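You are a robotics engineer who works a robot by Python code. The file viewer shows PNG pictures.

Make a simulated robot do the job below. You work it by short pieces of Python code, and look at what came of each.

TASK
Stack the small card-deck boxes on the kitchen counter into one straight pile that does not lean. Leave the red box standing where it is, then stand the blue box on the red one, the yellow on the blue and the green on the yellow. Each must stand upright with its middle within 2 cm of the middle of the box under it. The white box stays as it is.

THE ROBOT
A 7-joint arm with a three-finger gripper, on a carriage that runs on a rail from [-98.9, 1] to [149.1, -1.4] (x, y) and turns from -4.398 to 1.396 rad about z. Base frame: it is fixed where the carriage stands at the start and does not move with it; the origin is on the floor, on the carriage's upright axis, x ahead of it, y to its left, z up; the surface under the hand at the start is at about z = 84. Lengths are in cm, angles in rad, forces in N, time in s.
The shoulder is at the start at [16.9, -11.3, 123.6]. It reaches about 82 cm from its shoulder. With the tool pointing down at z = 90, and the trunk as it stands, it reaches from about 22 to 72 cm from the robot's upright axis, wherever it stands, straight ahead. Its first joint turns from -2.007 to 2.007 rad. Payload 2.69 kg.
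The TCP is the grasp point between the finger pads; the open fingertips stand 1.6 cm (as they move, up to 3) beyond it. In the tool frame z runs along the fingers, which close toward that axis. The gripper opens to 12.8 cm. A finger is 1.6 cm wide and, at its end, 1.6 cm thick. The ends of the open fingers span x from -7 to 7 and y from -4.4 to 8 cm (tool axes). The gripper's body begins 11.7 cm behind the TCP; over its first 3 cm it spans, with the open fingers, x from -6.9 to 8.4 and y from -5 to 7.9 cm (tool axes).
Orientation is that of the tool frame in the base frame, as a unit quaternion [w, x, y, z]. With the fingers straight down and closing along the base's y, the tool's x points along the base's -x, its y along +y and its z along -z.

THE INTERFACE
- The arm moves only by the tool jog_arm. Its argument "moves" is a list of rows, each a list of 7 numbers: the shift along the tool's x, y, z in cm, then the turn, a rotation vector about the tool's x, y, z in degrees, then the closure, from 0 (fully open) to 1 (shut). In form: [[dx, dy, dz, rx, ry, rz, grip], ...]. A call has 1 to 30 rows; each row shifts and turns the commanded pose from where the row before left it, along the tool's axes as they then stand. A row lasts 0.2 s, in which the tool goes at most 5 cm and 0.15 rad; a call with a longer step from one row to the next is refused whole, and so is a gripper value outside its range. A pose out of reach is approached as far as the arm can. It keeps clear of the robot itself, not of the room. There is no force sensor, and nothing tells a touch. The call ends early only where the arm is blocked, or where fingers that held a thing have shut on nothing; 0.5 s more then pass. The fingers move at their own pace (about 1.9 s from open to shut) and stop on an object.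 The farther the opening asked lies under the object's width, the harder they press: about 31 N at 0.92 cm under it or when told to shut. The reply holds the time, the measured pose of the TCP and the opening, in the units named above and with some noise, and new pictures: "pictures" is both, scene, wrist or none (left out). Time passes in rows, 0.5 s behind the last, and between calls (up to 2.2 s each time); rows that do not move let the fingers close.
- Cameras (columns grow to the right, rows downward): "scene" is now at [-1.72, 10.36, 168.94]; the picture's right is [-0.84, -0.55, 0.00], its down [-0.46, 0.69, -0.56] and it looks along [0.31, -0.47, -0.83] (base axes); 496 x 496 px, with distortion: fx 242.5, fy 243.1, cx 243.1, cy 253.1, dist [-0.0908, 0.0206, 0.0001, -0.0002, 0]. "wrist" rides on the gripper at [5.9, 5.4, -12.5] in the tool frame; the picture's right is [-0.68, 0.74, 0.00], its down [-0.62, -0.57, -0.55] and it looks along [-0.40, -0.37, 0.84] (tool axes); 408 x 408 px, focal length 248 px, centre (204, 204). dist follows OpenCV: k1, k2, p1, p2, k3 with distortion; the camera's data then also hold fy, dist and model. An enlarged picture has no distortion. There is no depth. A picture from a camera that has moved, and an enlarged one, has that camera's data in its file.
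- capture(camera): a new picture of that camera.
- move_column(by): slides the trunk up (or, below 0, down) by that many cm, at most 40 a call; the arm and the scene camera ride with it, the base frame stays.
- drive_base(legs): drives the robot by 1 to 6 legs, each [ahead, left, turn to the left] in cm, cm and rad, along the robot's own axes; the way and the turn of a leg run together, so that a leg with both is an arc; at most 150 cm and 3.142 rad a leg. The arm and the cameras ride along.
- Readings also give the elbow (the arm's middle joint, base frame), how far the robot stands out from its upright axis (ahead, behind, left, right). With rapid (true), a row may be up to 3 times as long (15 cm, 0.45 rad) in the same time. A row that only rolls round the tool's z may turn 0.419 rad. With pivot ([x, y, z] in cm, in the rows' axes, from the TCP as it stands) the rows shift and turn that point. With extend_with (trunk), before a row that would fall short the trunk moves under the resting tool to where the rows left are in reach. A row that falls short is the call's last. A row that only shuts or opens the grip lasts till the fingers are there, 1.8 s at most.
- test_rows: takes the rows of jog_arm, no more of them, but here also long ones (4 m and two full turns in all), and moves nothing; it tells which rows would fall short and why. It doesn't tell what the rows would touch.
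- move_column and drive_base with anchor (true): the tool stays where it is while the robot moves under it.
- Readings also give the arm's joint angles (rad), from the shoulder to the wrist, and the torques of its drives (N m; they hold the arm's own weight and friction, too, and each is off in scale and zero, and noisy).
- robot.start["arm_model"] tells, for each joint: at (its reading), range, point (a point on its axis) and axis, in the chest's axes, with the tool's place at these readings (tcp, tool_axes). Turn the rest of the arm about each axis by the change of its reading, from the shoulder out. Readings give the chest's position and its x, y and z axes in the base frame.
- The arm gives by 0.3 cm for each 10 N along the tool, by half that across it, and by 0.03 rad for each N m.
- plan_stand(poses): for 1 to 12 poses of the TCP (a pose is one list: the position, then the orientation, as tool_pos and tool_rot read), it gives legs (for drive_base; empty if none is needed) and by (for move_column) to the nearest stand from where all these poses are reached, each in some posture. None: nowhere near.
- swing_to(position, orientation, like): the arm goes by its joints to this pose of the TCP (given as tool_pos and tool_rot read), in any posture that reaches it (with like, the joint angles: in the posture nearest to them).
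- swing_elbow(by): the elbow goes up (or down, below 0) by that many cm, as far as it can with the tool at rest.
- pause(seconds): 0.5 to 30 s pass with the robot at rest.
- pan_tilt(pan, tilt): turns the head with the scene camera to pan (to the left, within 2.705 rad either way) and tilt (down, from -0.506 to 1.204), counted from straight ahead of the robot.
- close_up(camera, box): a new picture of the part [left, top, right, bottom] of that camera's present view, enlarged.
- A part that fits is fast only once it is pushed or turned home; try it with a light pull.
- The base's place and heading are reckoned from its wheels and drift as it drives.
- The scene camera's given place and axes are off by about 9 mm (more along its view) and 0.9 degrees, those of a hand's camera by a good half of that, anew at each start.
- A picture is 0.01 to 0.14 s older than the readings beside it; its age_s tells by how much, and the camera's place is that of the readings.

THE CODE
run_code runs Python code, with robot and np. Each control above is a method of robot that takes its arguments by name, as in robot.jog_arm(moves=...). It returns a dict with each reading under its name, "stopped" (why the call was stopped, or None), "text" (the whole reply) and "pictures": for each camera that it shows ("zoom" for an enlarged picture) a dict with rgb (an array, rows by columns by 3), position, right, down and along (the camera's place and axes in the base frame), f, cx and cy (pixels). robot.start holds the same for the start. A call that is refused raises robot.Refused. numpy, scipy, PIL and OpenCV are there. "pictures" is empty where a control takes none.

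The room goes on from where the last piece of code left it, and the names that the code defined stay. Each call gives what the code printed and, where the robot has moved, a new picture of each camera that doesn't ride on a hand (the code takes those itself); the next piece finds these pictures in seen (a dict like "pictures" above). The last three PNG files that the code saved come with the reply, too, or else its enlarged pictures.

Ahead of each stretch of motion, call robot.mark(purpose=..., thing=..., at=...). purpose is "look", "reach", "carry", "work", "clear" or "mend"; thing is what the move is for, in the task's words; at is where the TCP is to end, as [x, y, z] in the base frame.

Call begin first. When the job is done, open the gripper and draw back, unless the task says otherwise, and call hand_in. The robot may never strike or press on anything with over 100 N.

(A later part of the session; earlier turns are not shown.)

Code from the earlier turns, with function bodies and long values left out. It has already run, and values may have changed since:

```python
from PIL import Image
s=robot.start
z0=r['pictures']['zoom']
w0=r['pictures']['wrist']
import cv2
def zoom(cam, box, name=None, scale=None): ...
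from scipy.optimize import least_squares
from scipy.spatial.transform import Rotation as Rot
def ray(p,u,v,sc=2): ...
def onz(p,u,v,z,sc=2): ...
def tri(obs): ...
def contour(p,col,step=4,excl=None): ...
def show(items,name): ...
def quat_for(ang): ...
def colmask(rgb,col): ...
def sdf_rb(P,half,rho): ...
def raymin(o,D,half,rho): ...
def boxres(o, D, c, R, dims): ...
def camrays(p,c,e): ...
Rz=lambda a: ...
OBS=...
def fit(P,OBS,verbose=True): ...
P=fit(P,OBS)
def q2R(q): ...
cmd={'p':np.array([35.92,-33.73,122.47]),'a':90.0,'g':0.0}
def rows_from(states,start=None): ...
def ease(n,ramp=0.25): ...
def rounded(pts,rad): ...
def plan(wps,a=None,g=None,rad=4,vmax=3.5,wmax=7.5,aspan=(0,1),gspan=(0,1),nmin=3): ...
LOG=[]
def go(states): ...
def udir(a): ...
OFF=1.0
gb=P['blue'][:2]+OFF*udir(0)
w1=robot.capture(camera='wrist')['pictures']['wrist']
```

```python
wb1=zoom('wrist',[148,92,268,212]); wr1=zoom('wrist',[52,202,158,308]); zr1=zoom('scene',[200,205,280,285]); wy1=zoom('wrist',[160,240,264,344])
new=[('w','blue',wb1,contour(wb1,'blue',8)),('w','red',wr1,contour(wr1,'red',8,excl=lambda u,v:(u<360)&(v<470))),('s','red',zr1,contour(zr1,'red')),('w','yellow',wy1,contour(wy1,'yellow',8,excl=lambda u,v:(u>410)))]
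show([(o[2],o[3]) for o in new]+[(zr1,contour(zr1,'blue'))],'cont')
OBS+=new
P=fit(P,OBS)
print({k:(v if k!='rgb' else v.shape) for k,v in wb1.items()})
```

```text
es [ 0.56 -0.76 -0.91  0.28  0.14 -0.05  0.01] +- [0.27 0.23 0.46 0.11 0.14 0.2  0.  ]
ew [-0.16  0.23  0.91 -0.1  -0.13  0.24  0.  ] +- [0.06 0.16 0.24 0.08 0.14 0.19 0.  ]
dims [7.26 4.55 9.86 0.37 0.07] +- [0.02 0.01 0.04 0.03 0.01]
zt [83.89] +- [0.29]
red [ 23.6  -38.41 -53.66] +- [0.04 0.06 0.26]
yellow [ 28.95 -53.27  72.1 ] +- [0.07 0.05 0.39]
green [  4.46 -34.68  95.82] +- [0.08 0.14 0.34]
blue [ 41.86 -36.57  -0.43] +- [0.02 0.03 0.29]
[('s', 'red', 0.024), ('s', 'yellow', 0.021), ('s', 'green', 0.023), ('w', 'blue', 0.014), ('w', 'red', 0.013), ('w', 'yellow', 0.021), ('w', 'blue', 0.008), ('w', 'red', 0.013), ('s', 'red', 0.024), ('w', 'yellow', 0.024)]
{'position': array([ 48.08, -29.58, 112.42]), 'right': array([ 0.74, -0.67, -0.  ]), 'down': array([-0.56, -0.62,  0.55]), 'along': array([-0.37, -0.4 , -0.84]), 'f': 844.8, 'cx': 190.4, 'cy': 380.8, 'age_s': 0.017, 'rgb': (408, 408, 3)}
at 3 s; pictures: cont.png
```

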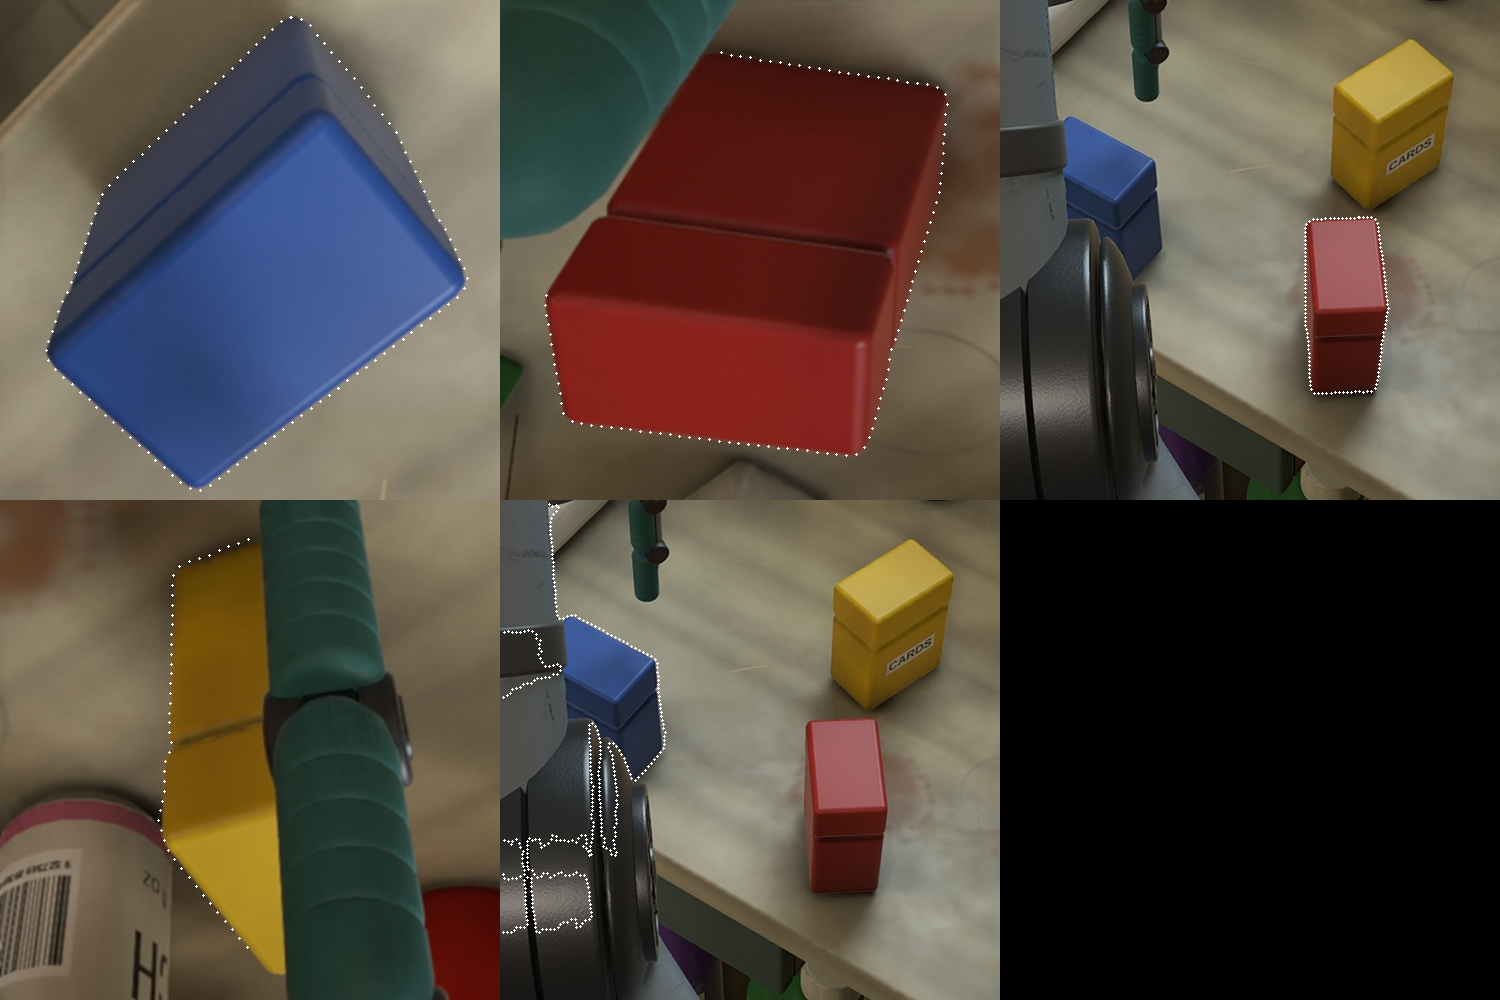

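```python
np.set_printoptions(precision=3,suppress=True)
def proj(p,X,e=None):
    e=np.zeros(7) if e is None else e
    Rc=np.column_stack([p['right'],p['down'],p['along']])
    o=np.array(p['position'])+Rc@e[:3]
    Rc=Rc@Rot.from_rotvec(np.radians(e[3:6])).as_matrix()
    q=(np.atleast_2d(X)-o)@Rc; k=1+e[6]
    return np.column_stack([p['cx']+p['f']*k*q[:,0]/q[:,2],p['cy']+p['f']*k*q[:,1]/q[:,2]])
# camera in the tool frame (nominal)
R0=q2R(s['tool_rot']); Rct=R0.T@np.column_stack([w0['right'],w0['down'],w0['along']]); pct=np.array([5.9,5.4,-12.5])
def toolpose(p):
    Rc=np.column_stack([p['right'],p['down'],p['along']]); R=Rc@Rct.T
    return np.array(p['position'])-R@pct,R
print(toolpose(w0),toolpose(w1))
wf1=zoom('wrist',[40,60,340,360])
def overlay(p,gap,name,sc=3):
    t,R=toolpose(p); im=cv2.resize(p['rgb'],None,fx=sc,fy=sc,interpolation=cv2.INTER_CUBIC).copy()
    for e,col in((None,(255,0,0)),(P['ew'],(255,255,0))):
        for az in (90,210,330):
            c=udir(az)*(gap/2+0.8); v=c-pct[:2]; n=np.array([-v[1],v[0]])/np.linalg.norm(v)
            for sg in(-1,1):
                X=np.array([[*(c+sg*0.8*n),z] for z in(-4,2.5)])@R.T+t
                uv=proj(p,X,e)*sc
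                cv2.line(im,tuple(int(x) for x in uv[0]),tuple(int(x) for x in uv[1]),col,1)
    Image.fromarray(im).save(name+'.png')
overlay(wf1,9.7,'o1'); overlay(w0,12.8,'o0')
```

```text
(array([ 35.888, -33.733, 122.462]), array([[-1.   ,  0.002, -0.   ],
       [ 0.002,  1.   , -0.   ],
       [-0.   ,  0.   , -1.   ]])) (array([ 42.67 , -35.465,  99.919]), array([[-0.002,  1.   , -0.002],
       [ 1.   ,  0.002,  0.002],
       [ 0.002, -0.002, -1.   ]]))
at 3 s; pictures: o1.png, o0.png
```

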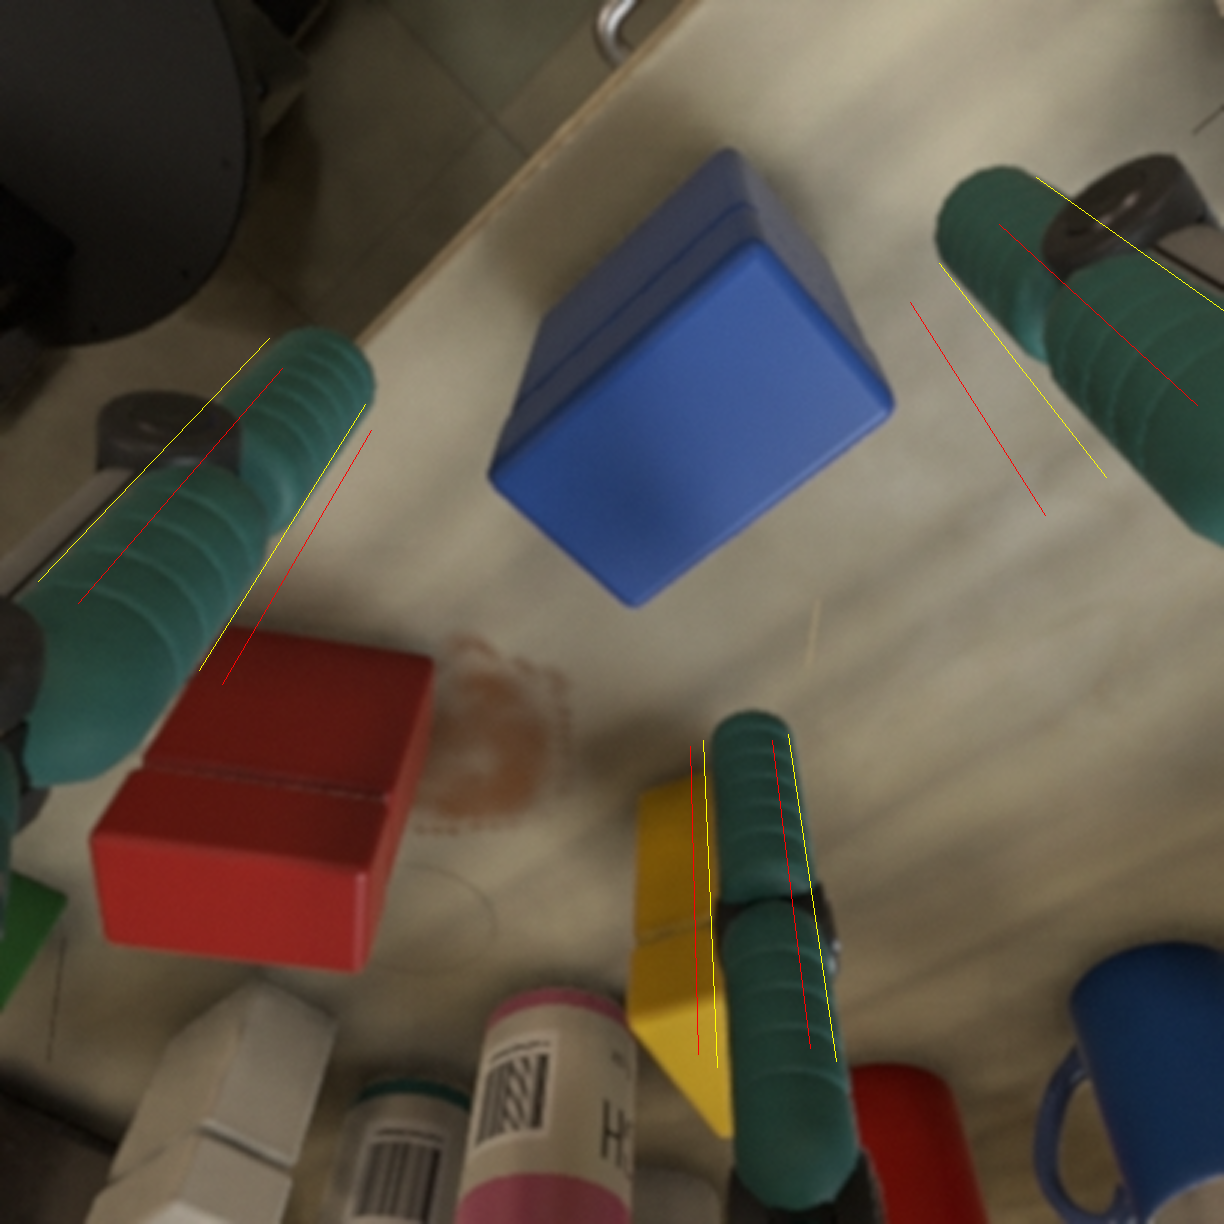

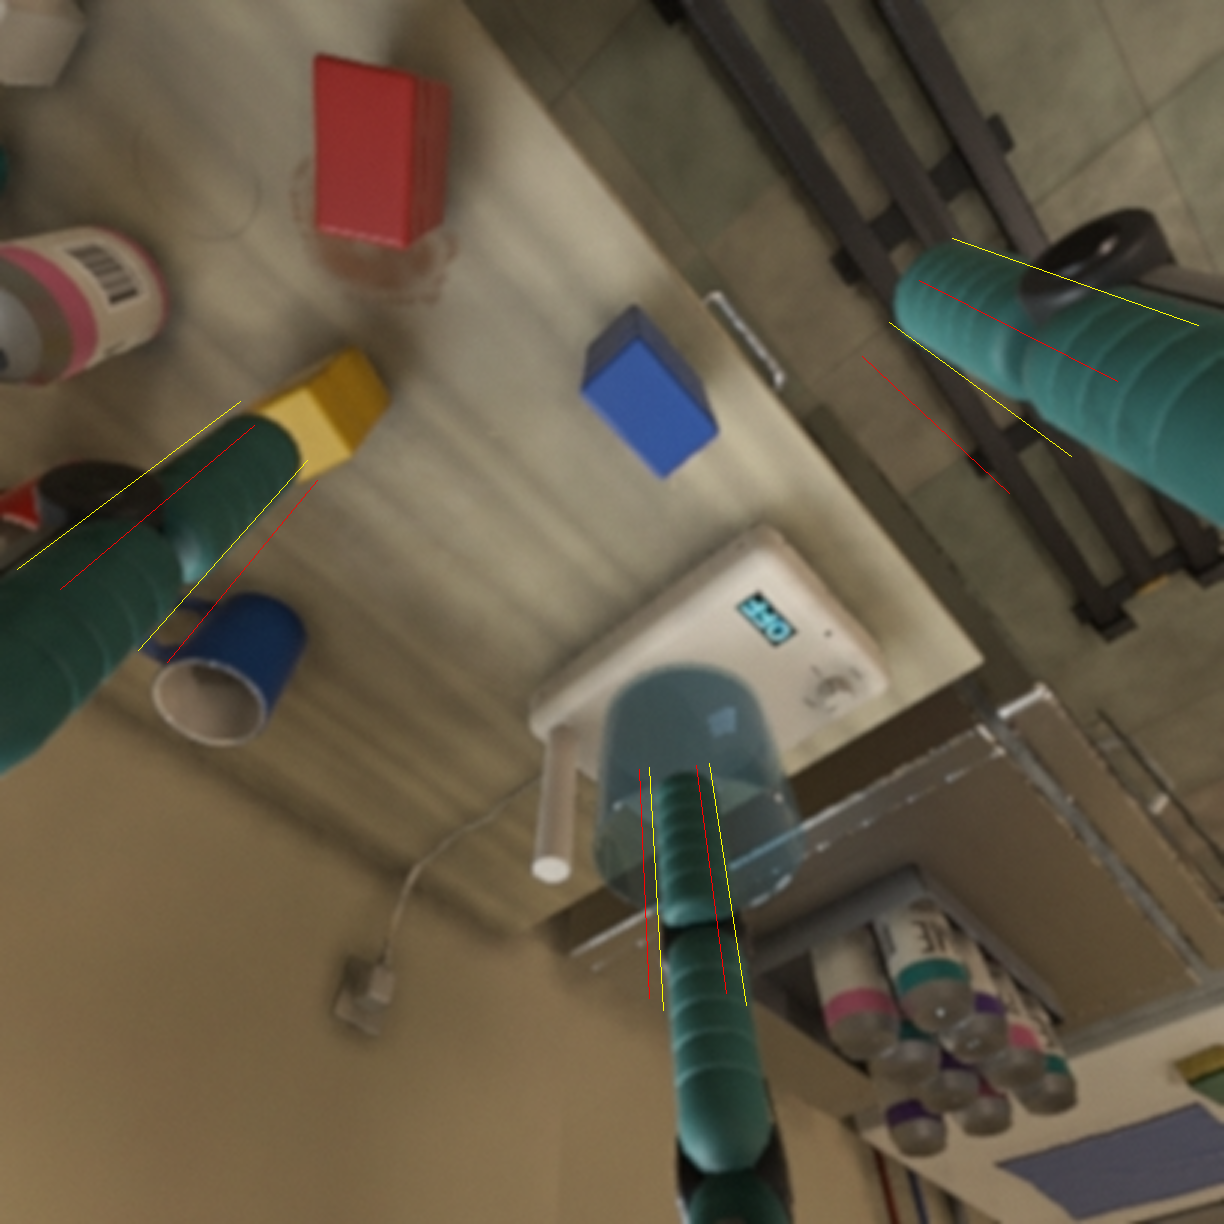

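```python
ZG=91.0
ab=float(P['blue'][2]); gb=P['blue'][:2]+OFF*udir(ab)-np.array([0.05,0.1])
robot.mark(purpose='reach',thing='blue box',at=[float(gb[0]),float(gb[1]),ZG])
r=go(plan([[gb[0],gb[1],96.5],[gb[0],gb[1],ZG]],a=ab,g=0.3,rad=2,vmax=2.4))
w2=robot.capture(camera='wrist')['pictures']['wrist']; print(toolpose(w2))
def drawbox(im,p,c,R,e,sc,col=(255,255,255)):
    L,W,H=P['dims'][:3]
    V=np.array([[x,y,z] for x in(-L/2,L/2) for y in(-W/2,W/2) for z in(-H/2,H/2)])@R.T+c
    uv=proj(p,V,e)*sc
    for i in range(8):
        for b in(1,2,4):
            if not i&b: cv2.line(im,tuple(int(x) for x in uv[i]),tuple(int(x) for x in uv[i|b]),col,1,cv2.LINE_AA)
def boxc(nm,lev=0): return np.array([P[nm][0],P[nm][1],P['zt'][0]+P['dims'][2]*(.5+lev)]),Rz(P[nm][2])
def view(p,name,boxes=(),e=None,sc=2):
    im=cv2.resize(p['rgb'],None,fx=sc,fy=sc,interpolation=cv2.INTER_CUBIC).copy()
    for c,R in boxes: drawbox(im,p,c,R,P['ew'] if e is None else e,sc)
    Image.fromarray(im).save(name+'.png')
view(w2,'w2',[boxc('blue')])
t,R=toolpose(w2); print('box in tool',R.T@(boxc('blue')[0]-t))
```

```text
5 rows; cmd {'p': array([ 42.81 , -36.674,  91.   ]), 'a': -0.4326367055442836, 'g': 0.3} stopped None
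time_s: 5.0
tool_pos: [42.68, -36.57, 91.09]
tool_rot: [0.0, 0.708, 0.706, -0.001]
finger_gap: 8.9
joint angles: [0.445, 0.476, 0.953, 1.805, -0.119, 0.442, 0.548]
joint torques: [-1.12, 0.52, -14.56, -1.98, 0.1, -0.28, 0.01]
elbow: [35.49, -27.25, 139.42]
joints allow a turn about the tool's z of: [2.618, -3.84]
trunk travel left (down, up): [-87.3, 11.7]
robot x, y, heading: [0.24, 0.39, -0.004]
stands out: [170.2, 120.0, 23.0, 43.6]
chest position: [-0.04, 0.04, 125.68]
chest axes: [[1.0, 0.0, 0.0], [0.0, 1.0, 0.0], [0.0, 0.0, 1.0]]
head pan, tilt: [-0.99, 0.981]
(array([ 42.758, -36.629,  91.089]), array([[ 0.005,  1.   , -0.001],
       [ 1.   , -0.005, -0.002],
       [-0.002, -0.001, -1.   ]]))
box in tool [ 0.063 -0.897  2.273]
at 5 s; pictures: scene, w2.png
```

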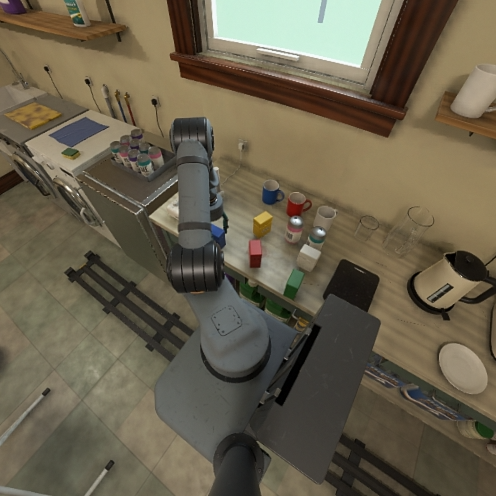

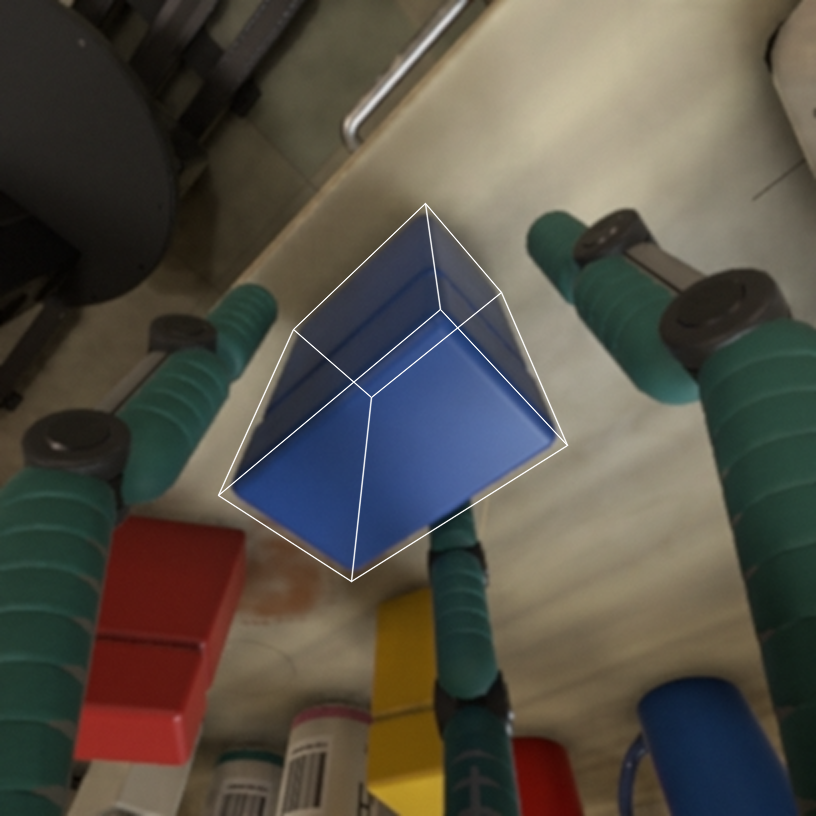

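```python
wb2=zoom('wrist',[95,95,300,300]); OBS.append(('w','blue',wb2,contour(wb2,'blue',8)))
r=go([(cmd['p'],cmd['a'],0.65)])
w3=robot.capture(camera='wrist')['pictures']['wrist']; print(toolpose(w3))
view(w3,'w3',[boxc('blue')])
def fit6(p,c,c0,R0_,e=None,prior=None):
    o,D=camrays(p,c,P['ew'] if e is None else e)
    def f(d):
        x=d-1; r=boxres(o,D,c0+x[:3],Rot.from_rotvec(np.radians(x[3:])).as_matrix()@R0_,P['dims'])/0.03
        return np.r_[np.sign(r)*np.sqrt(np.log1p(r*r)),x/(np.array([2,2,2,10,10,10]) if prior is None else np.array(prior))]
    so=least_squares(f,np.ones(6),diff_step=1e-4); x=so.x-1
    cc,RR=c0+x[:3],Rot.from_rotvec(np.radians(x[3:])).as_matrix()@R0_
    print('fit6 delta',x,'median res',np.median(np.abs(boxres(o,D,cc,RR,P['dims']))))
    return cc,RR
wb3=zoom('wrist',[95,95,300,300]); c3=contour(wb3,'blue',6)
show([(wb2,OBS[-1][3]),(wb3,c3)],'cont')
fit6(wb2,OBS[-1][3],*boxc('blue')); cb,Rb=fit6(wb3,c3,*boxc('blue'))
```

```text
1 rows; cmd {'p': array([ 42.81 , -36.674,  91.   ]), 'a': -0.4326367055442836, 'g': 0.65} stopped None
time_s: 6.2
tool_pos: [42.69, -36.58, 91.08]
tool_rot: [0.0, 0.709, 0.705, -0.001]
finger_gap: 5.35
joint angles: [0.445, 0.476, 0.955, 1.805, -0.119, 0.442, 0.546]
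joint torques: [-0.88, 0.39, -14.71, -1.96, 0.11, -0.21, 0.0]
elbow: [35.56, -27.1, 139.5]
joints allow a turn about the tool's z of: [2.618, -3.84]
trunk travel left (down, up): [-87.3, 11.7]
robot x, y, heading: [0.24, 0.39, -0.004]
stands out: [170.2, 120.0, 23.0, 43.6]
chest position: [-0.04, 0.04, 125.68]
chest axes: [[1.0, 0.0, 0.0], [0.0, 1.0, 0.0], [0.0, 0.0, 1.0]]
head pan, tilt: [-0.99, 0.981]
(array([ 42.761, -36.642,  91.075]), array([[ 0.006,  1.   , -0.   ],
       [ 1.   , -0.006, -0.002],
       [-0.002, -0.   , -1.   ]]))
fit6 delta [ 0.024 -0.011 -0.004  0.167 -0.117  0.053] median res 0.007047897619715193
fit6 delta [ 0.03  -0.194 -0.053  0.419 -0.694  0.207] median res 0.054000224984679934
at 6 s; pictures: scene, w3.png, cont.png
```

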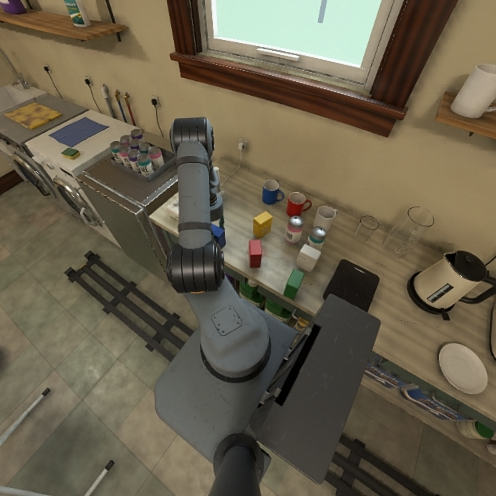

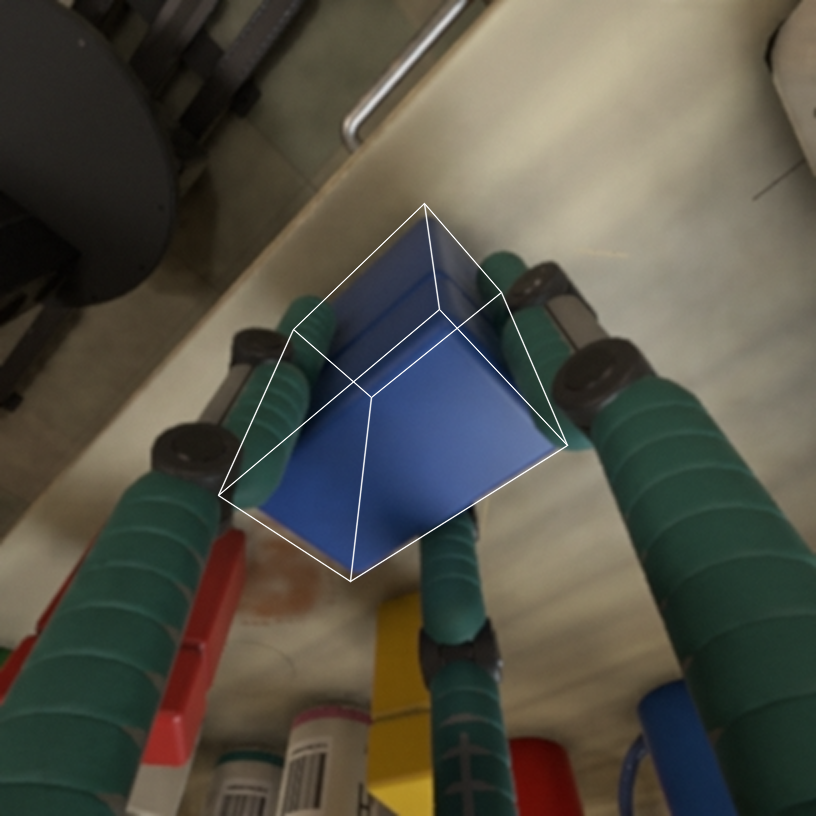

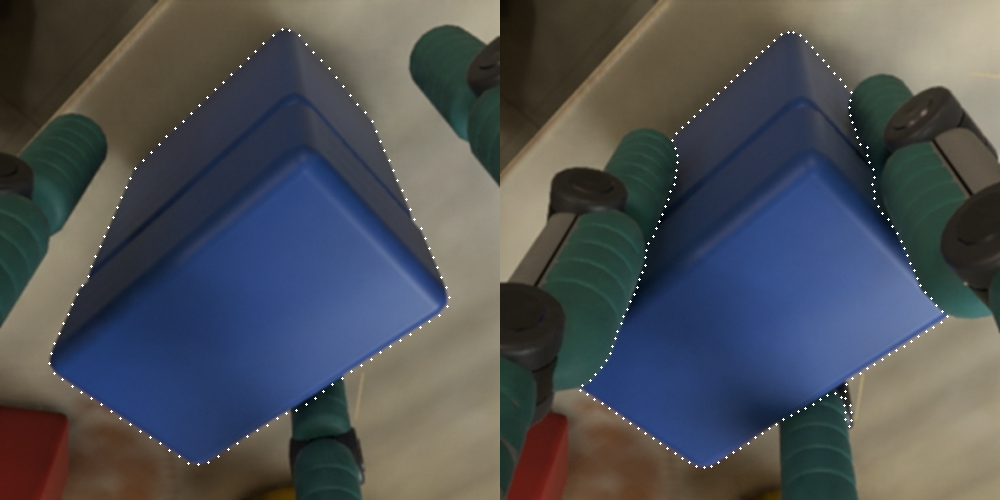

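```python
P=fit(P,OBS)
H=P['dims'][2]; ar=float(P['red'][2])
tp=P['red'][:2]+0.88*udir(ar)
robot.mark(purpose='carry',thing='blue box',at=[float(tp[0]),float(tp[1]),float(ZG+H)])
st=plan([[cmd['p'][0],cmd['p'][1],ZG+H+3.3],[tp[0],tp[1],ZG+H+3.3],[tp[0],tp[1],ZG+H+1.2]],a=ar,rad=[8,2.5],vmax=2.8,aspan=(0.12,0.9))
r=go(st)
w4=robot.capture(camera='wrist')['pictures']['wrist']; print(toolpose(w4))
view(w4,'w4',[boxc('red')])
z4=zoom('scene',[220,205,290,275]); view(z4,'z4',[],P['es'])
```

```text
es [ 0.583 -0.781 -0.987  0.262  0.126 -0.077  0.005] +- [0.263 0.234 0.451 0.109 0.141 0.202 0.004]
ew [-0.214  0.232  0.877 -0.121 -0.042  0.237  0.003] +- [0.052 0.156 0.234 0.045 0.122 0.189 0.002]
dims [7.265 4.554 9.878 0.376 0.066] +- [0.017 0.013 0.038 0.026 0.006]
zt [83.91] +- [0.282]
red [ 23.588 -38.406 -53.638] +- [0.036 0.06  0.26 ]
yellow [ 28.952 -53.275  72.09 ] +- [0.07  0.049 0.389]
green [  4.425 -34.68   95.858] +- [0.068 0.138 0.331]
blue [ 41.861 -36.545  -0.364] +- [0.018 0.023 0.267]
[('s', 'red', 0.025), ('s', 'yellow', 0.022), ('s', 'green', 0.022), ('w', 'blue', 0.014), ('w', 'red', 0.011), ('w', 'yellow', 0.021), ('w', 'blue', 0.009), ('w', 'red', 0.013), ('s', 'red', 0.025), ('w', 'yellow', 0.025), ('w', 'blue', 0.01)]
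14 rows; cmd {'p': array([ 24.11 , -39.115, 102.078]), 'a': -53.63768409929357, 'g': 0.65} stopped None
time_s: 9.4
tool_pos: [24.13, -39.12, 102.17]
tool_rot: [0.0, 0.95, 0.312, -0.001]
finger_gap: 5.32
joint angles: [0.555, 0.862, 0.511, 2.14, -0.148, 0.567, 0.946]
joint torques: [-1.38, 0.71, -12.25, -2.23, 0.11, -0.28, 0.0]
elbow: [21.86, -25.07, 149.09]
joints allow a turn about the tool's z of: [2.094, -4.363]
trunk travel left (down, up): [-87.3, 11.7]
robot x, y, heading: [0.24, 0.39, -0.004]
stands out: [170.2, 120.0, 23.0, 46.3]
chest position: [-0.05, 0.04, 125.68]
chest axes: [[1.0, 0.0, 0.0001], [0.0, 1.0, 0.0], [-0.0001, 0.0, 1.0]]
head pan, tilt: [-0.99, 0.981]
(array([ 24.059, -39.099, 102.156]), array([[ 0.805,  0.594, -0.002],
       [ 0.594, -0.804, -0.002],
       [-0.003,  0.001, -1.   ]]))
at 9 s; pictures: scene, w4.png, z4.png
```

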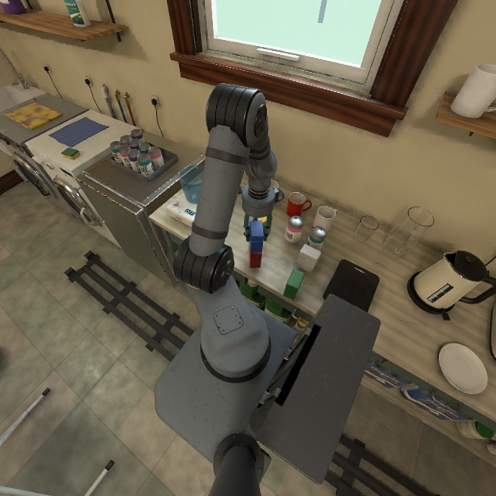

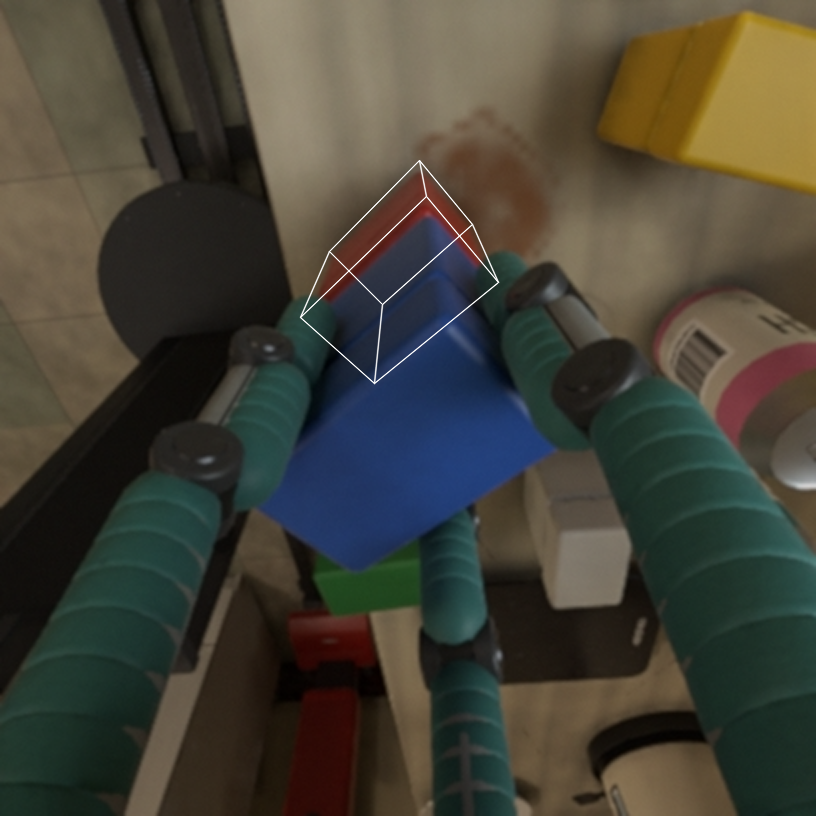

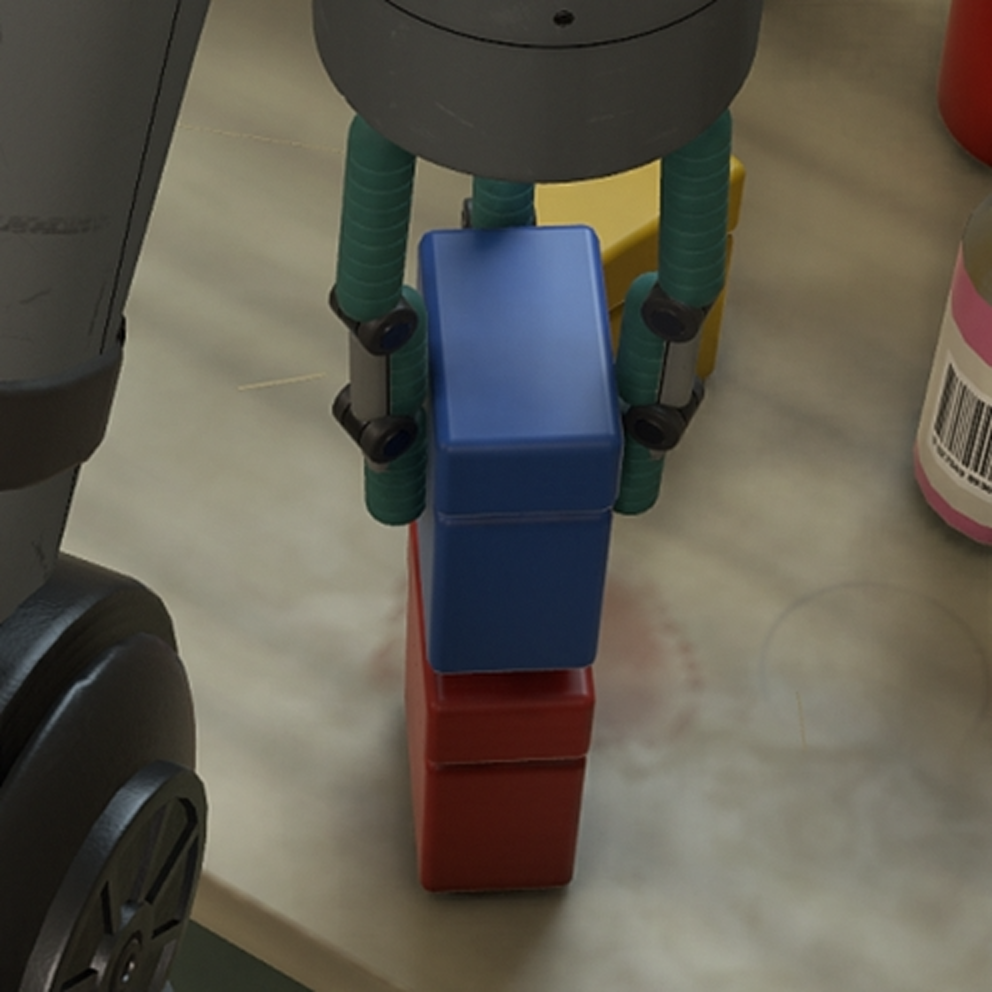

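```python
def near_other(p,c,cols=(),fingers=True,dist=5):
    hsv=cv2.cvtColor(cv2.GaussianBlur(p['rgb'],(0,0),0.7),cv2.COLOR_RGB2HSV).astype(int)
    m=np.zeros(hsv.shape[:2],np.uint8)
    if fingers:
        m=((hsv[...,0]>72)&(hsv[...,0]<97)&(hsv[...,1]>60)).astype(np.uint8)
        m=cv2.morphologyEx(m,cv2.MORPH_OPEN,np.ones((4,4),np.uint8))
    for k in cols: m|=colmask(p['rgb'],k)
    d=cv2.distanceTransform(1-m,cv2.DIST_L2,3)
    return d[c[:,1].astype(int),c[:,0].astype(int)]<dist
def cont2(p,col,step=4,cols=(),excl=None):
    c=contour(p,col,step,excl); return c[~near_other(p,c,cols)]
_cm2=colmask
def colmask(rgb,col):
    if col!='blueS': return _cm2(rgb,col)
    im=cv2.GaussianBlur(rgb,(0,0),0.7).astype(float)
    m=((im[...,2]>im[...,1]*1.13+2)&(im[...,2]>im[...,0]*1.25+2)).astype(np.uint8)
    m=cv2.morphologyEx(m,cv2.MORPH_CLOSE,np.ones((5,5),np.uint8))
    return cv2.morphologyEx(m,cv2.MORPH_OPEN,np.ones((3,3),np.uint8))
def fitm(obs,c0,R0_,prior=(1,1,1,3,3,3)):
    rays=[camrays(p,c,P['e'+cam]) for cam,p,c in obs]
    def rs(x): return [boxres(o,D,c0+x[:3],Rot.from_rotvec(np.radians(x[3:])).as_matrix()@R0_,P['dims']) for o,D in rays]
    x=np.zeros(6)
    for sc in (0.15,0.03):
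        def f(d):
            r=np.concatenate(rs(d-1))/sc
            return np.r_[np.sign(r)*np.sqrt(np.log1p(r*r))*.5,(d-1)/np.array(prior)]
        x=least_squares(f,x+1,diff_step=1e-4).x-1
    print('delta',x,'med res',[round(float(np.median(np.abs(r))),3) for r in rs(x)])
    return c0+x[:3],Rot.from_rotvec(np.radians(x[3:])).as_matrix()@R0_
wb4=zoom('wrist',[95,70,315,290])
o1=('w',wb4,cont2(wb4,'blue',6)); o2=('s',z4,cont2(z4,'blueS')); o3=('w',wb4,cont2(wb4,'red',3,['blue'],excl=lambda u,v:(u>430))); o4=('s',z4,cont2(z4,'red',4,['blueS']))
wy4=zoom('wrist',[290,0,408,118]); o5=('w',wy4,cont2(wy4,'yellow',8))
show([o[1:] for o in(o1,o2,o3,o4,o5)],'cont')
c0,R0_=boxc('red',1)
for ob in([o1],[o2],[o1,o2]): fitm(ob,c0+[0,0,1.2],R0_)
print('red'); fitm([o3,o4],*boxc('red'),prior=(1,1,.05,.1,.1,3))
print('yellow'); fitm([o5],*boxc('yellow'),prior=(1,1,.05,.1,.1,3))
```

```text
delta [-0.242  0.01  -0.171 -0.764 -1.152 -0.071] med res [0.008]
delta [ 0.389 -0.628 -0.784  0.485  0.83  -0.86 ] med res [0.016]
delta [ 0.059 -0.051  0.175  0.198  1.629 -1.773] med res [0.018, 0.034]
red
delta [-0.011 -0.006 -0.014 -0.017  0.038 -0.382] med res [0.185, 0.019]
yellow
delta [-0.146  0.017  0.011  0.034  0.062  0.405] med res [0.013]
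at 9 s; pictures: cont.png
```

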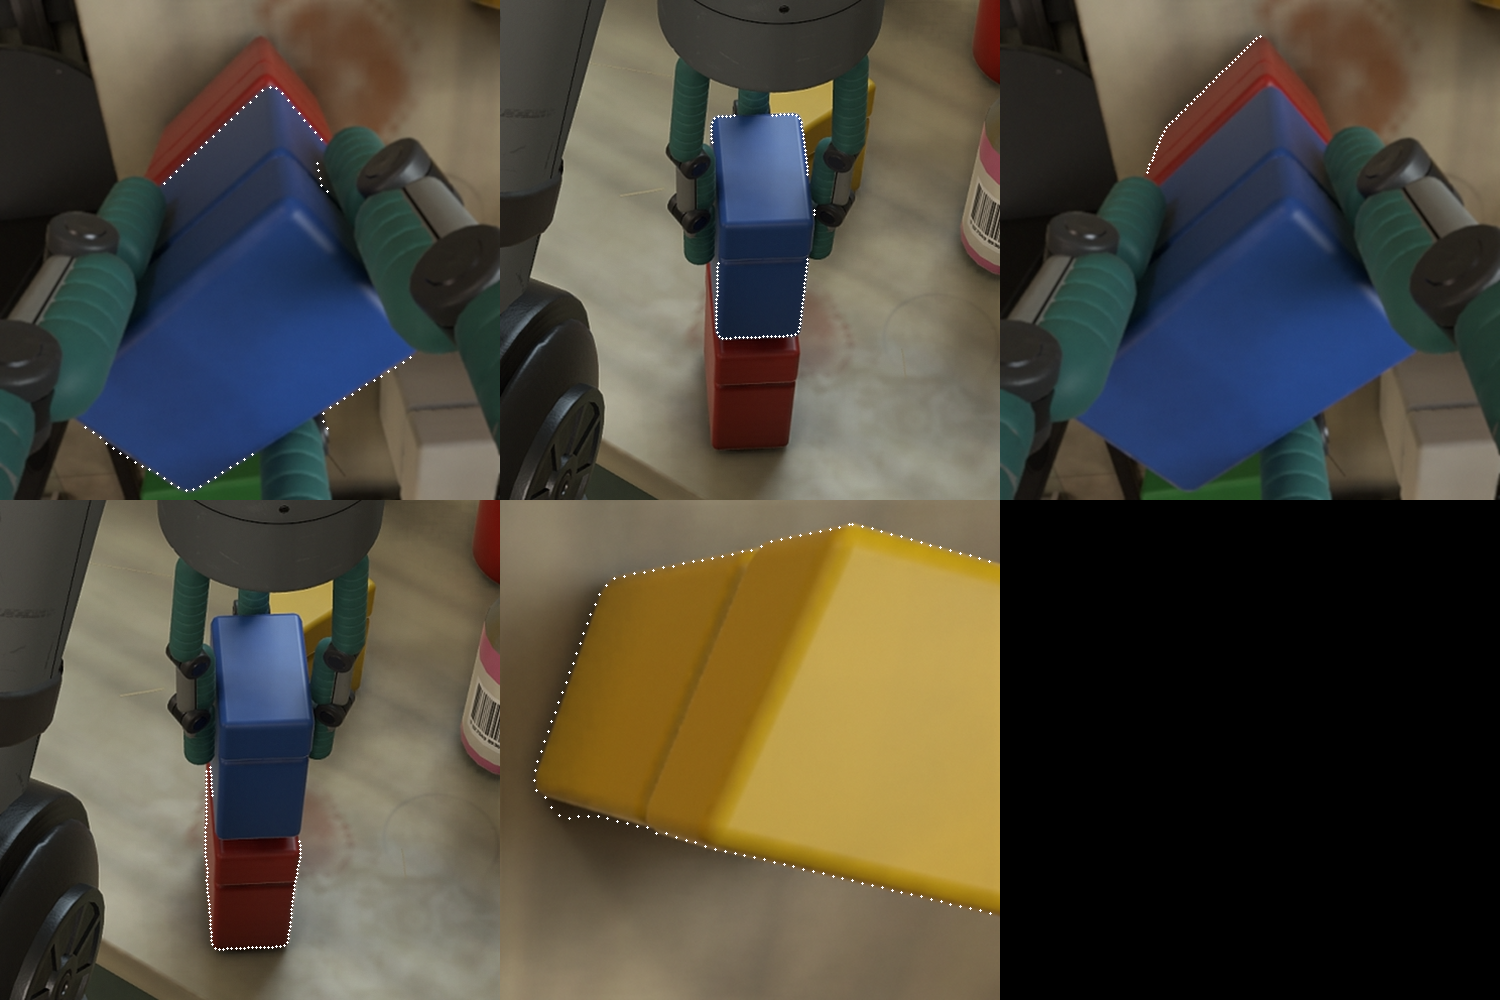

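```python
OBS.append(('w','yellow',wy4,o5[2])); OBS.append(('w','red',wb4,o3[2][::2]))
r=go(plan([[cmd['p'][0]+0.05,cmd['p'][1]+0.03,ZG+H-0.08]],vmax=0.5))
w5=robot.capture(camera='wrist')['pictures']['wrist']; print(toolpose(w5))
z5=zoom('scene',[225,212,285,272],'z5',2)
```

```text
4 rows; cmd {'p': array([ 24.16 , -39.085, 100.798]), 'a': -53.63768409929357, 'g': 0.65} stopped None
time_s: 10.6
tool_pos: [24.22, -39.2, 100.79]
tool_rot: [0.001, 0.95, 0.313, -0.002]
finger_gap: 5.32
joint angles: [0.545, 0.869, 0.55, 2.14, -0.14, 0.522, 0.963]
joint torques: [-1.57, 0.38, -10.91, -1.44, 0.03, 0.17, 0.05]
elbow: [22.09, -25.99, 148.07]
joints allow a turn about the tool's z of: [2.094, -4.363]
trunk travel left (down, up): [-87.3, 11.7]
robot x, y, heading: [0.24, 0.39, -0.004]
stands out: [170.2, 120.0, 23.0, 46.3]
chest position: [-0.06, 0.06, 125.69]
chest axes: [[1.0, 0.0, 0.0001], [0.0, 1.0, -0.0002], [-0.0001, 0.0002, 1.0]]
head pan, tilt: [-0.99, 0.981]
(array([ 24.316, -39.102, 100.836]), array([[ 0.805,  0.593, -0.001],
       [ 0.593, -0.805, -0.003],
       [-0.002,  0.002, -1.   ]]))
at 11 s; pictures: scene, z5.png
```

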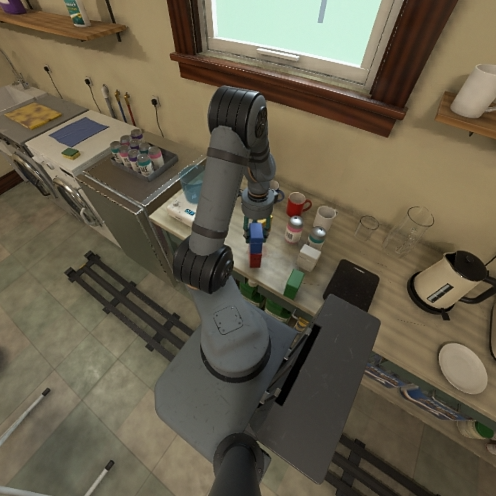

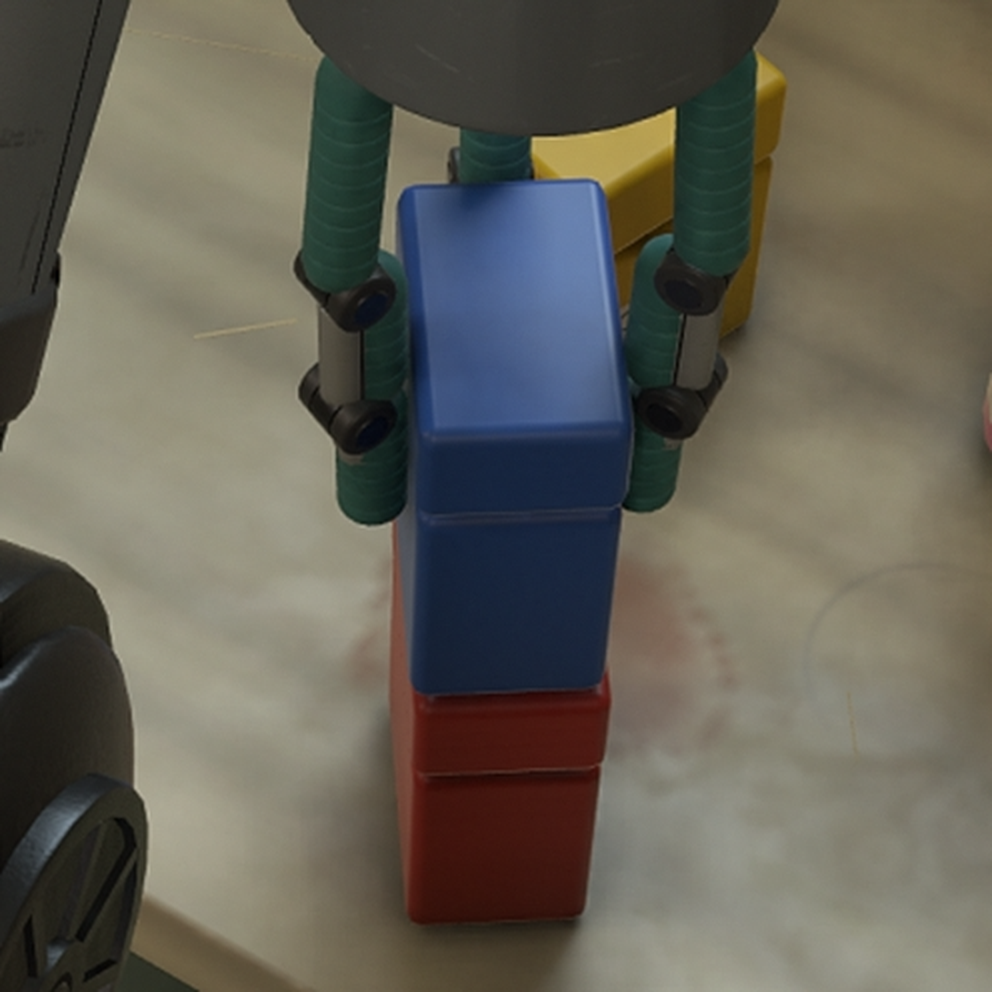

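```python
P=fit(P,OBS,False); print(P)
robot.mark(purpose='clear',thing='blue box',at=[float(cmd['p'][0]),float(cmd['p'][1]),108.5])
def release(zup,g=0.28):
    st=[(cmd['p'].copy(),cmd['a'],g)]
    st+=[(q,a,g) for q,a,_ in plan([[cmd['p'][0],cmd['p'][1],zup]],vmax=2.6)]
    return go(st)
r=release(108.5)
z6=zoom('scene',[225,212,285,272],'z6',2)
w6=robot.capture(camera='wrist')['pictures']['wrist']; wb6=zoom('wrist',[130,70,290,230])
OFF=0.9
ay=float(P['yellow'][2]-180); gy=P['yellow'][:2]+OFF*udir(ay)
if r['stopped'] is None:
    robot.mark(purpose='reach',thing='yellow box',at=[float(gy[0]),float(gy[1]),ZG])
    r=go(plan([[gy[0],gy[1],109],[gy[0],gy[1],99]],a=ay,rad=6,vmax=3.2,aspan=(0,0.9)))
    w7=robot.capture(camera='wrist')['pictures']['wrist']; print(toolpose(w7)); view(w7,'w7',[boxc('yellow')])
view(wb6,'w6',[boxc('red',1)])
```

```text
{'es': array([ 0.694, -0.723, -1.244,  0.251,  0.105, -0.107,  0.004]), 'ew': array([-0.317,  0.23 ,  0.897, -0.128,  0.055,  0.282, -0.003]), 'dims': array([7.293, 4.566, 9.925, 0.391, 0.064]), 'zt': array([83.89]), 'red': array([ 23.462, -38.379, -53.666]), 'yellow': array([ 28.853, -53.289,  72.31 ]), 'green': array([  4.245, -34.655,  95.893]), 'blue': array([ 41.82 , -36.484,  -0.414])}
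5 rows; cmd {'p': array([ 24.16 , -39.085, 108.5  ]), 'a': -53.63768409929357, 'g': 0.28} stopped None
time_s: 12.7
tool_pos: [24.06, -39.02, 108.59]
tool_rot: [0.001, 0.95, 0.313, -0.002]
finger_gap: 9.23
joint angles: [0.585, 0.82, 0.332, 2.084, -0.225, 0.841, 0.881]
joint torques: [-0.34, 0.22, -10.87, -3.07, -0.02, -0.11, -0.01]
elbow: [21.11, -21.11, 151.42]
joints allow a turn about the tool's z of: [2.269, -4.189]
trunk travel left (down, up): [-87.3, 11.7]
robot x, y, heading: [0.24, 0.39, -0.004]
stands out: [170.2, 120.0, 23.0, 46.2]
chest position: [-0.04, 0.04, 125.68]
chest axes: [[1.0, 0.0, 0.0], [0.0, 1.0, 0.0], [0.0, 0.0, 1.0]]
head pan, tilt: [-0.99, 0.981]
10 rows; cmd {'p': array([ 28.579, -54.147,  99.   ]), 'a': -107.68957893649105, 'g': 0.28} stopped None
time_s: 15.2
tool_pos: [28.62, -54.24, 99.0]
tool_rot: [-0.001, 0.988, -0.154, 0.0]
finger_gap: 9.23
joint angles: [0.668, 0.675, 0.965, 1.297, -0.276, 1.031, 1.829]
joint torques: [-1.16, -0.02, -17.47, -3.43, -0.01, -0.12, 0.07]
elbow: [24.11, -34.46, 138.88]
joints allow a turn about the tool's z of: [1.222, -5.061]
trunk travel left (down, up): [-87.3, 11.7]
robot x, y, heading: [0.24, 0.39, -0.004]
stands out: [170.2, 120.0, 23.0, 63.8]
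chest position: [-0.06, 0.04, 125.68]
chest axes: [[1.0, 0.0, 0.0002], [0.0, 1.0, 0.0], [-0.0002, 0.0, 1.0]]
head pan, tilt: [-0.99, 0.981]
(array([ 28.649, -54.215,  99.051]), array([[ 0.952, -0.306,  0.   ],
       [-0.306, -0.952,  0.002],
       [-0.   , -0.001, -1.   ]]))
at 15 s; pictures: scene, z6.png, w7.png, w6.png
```

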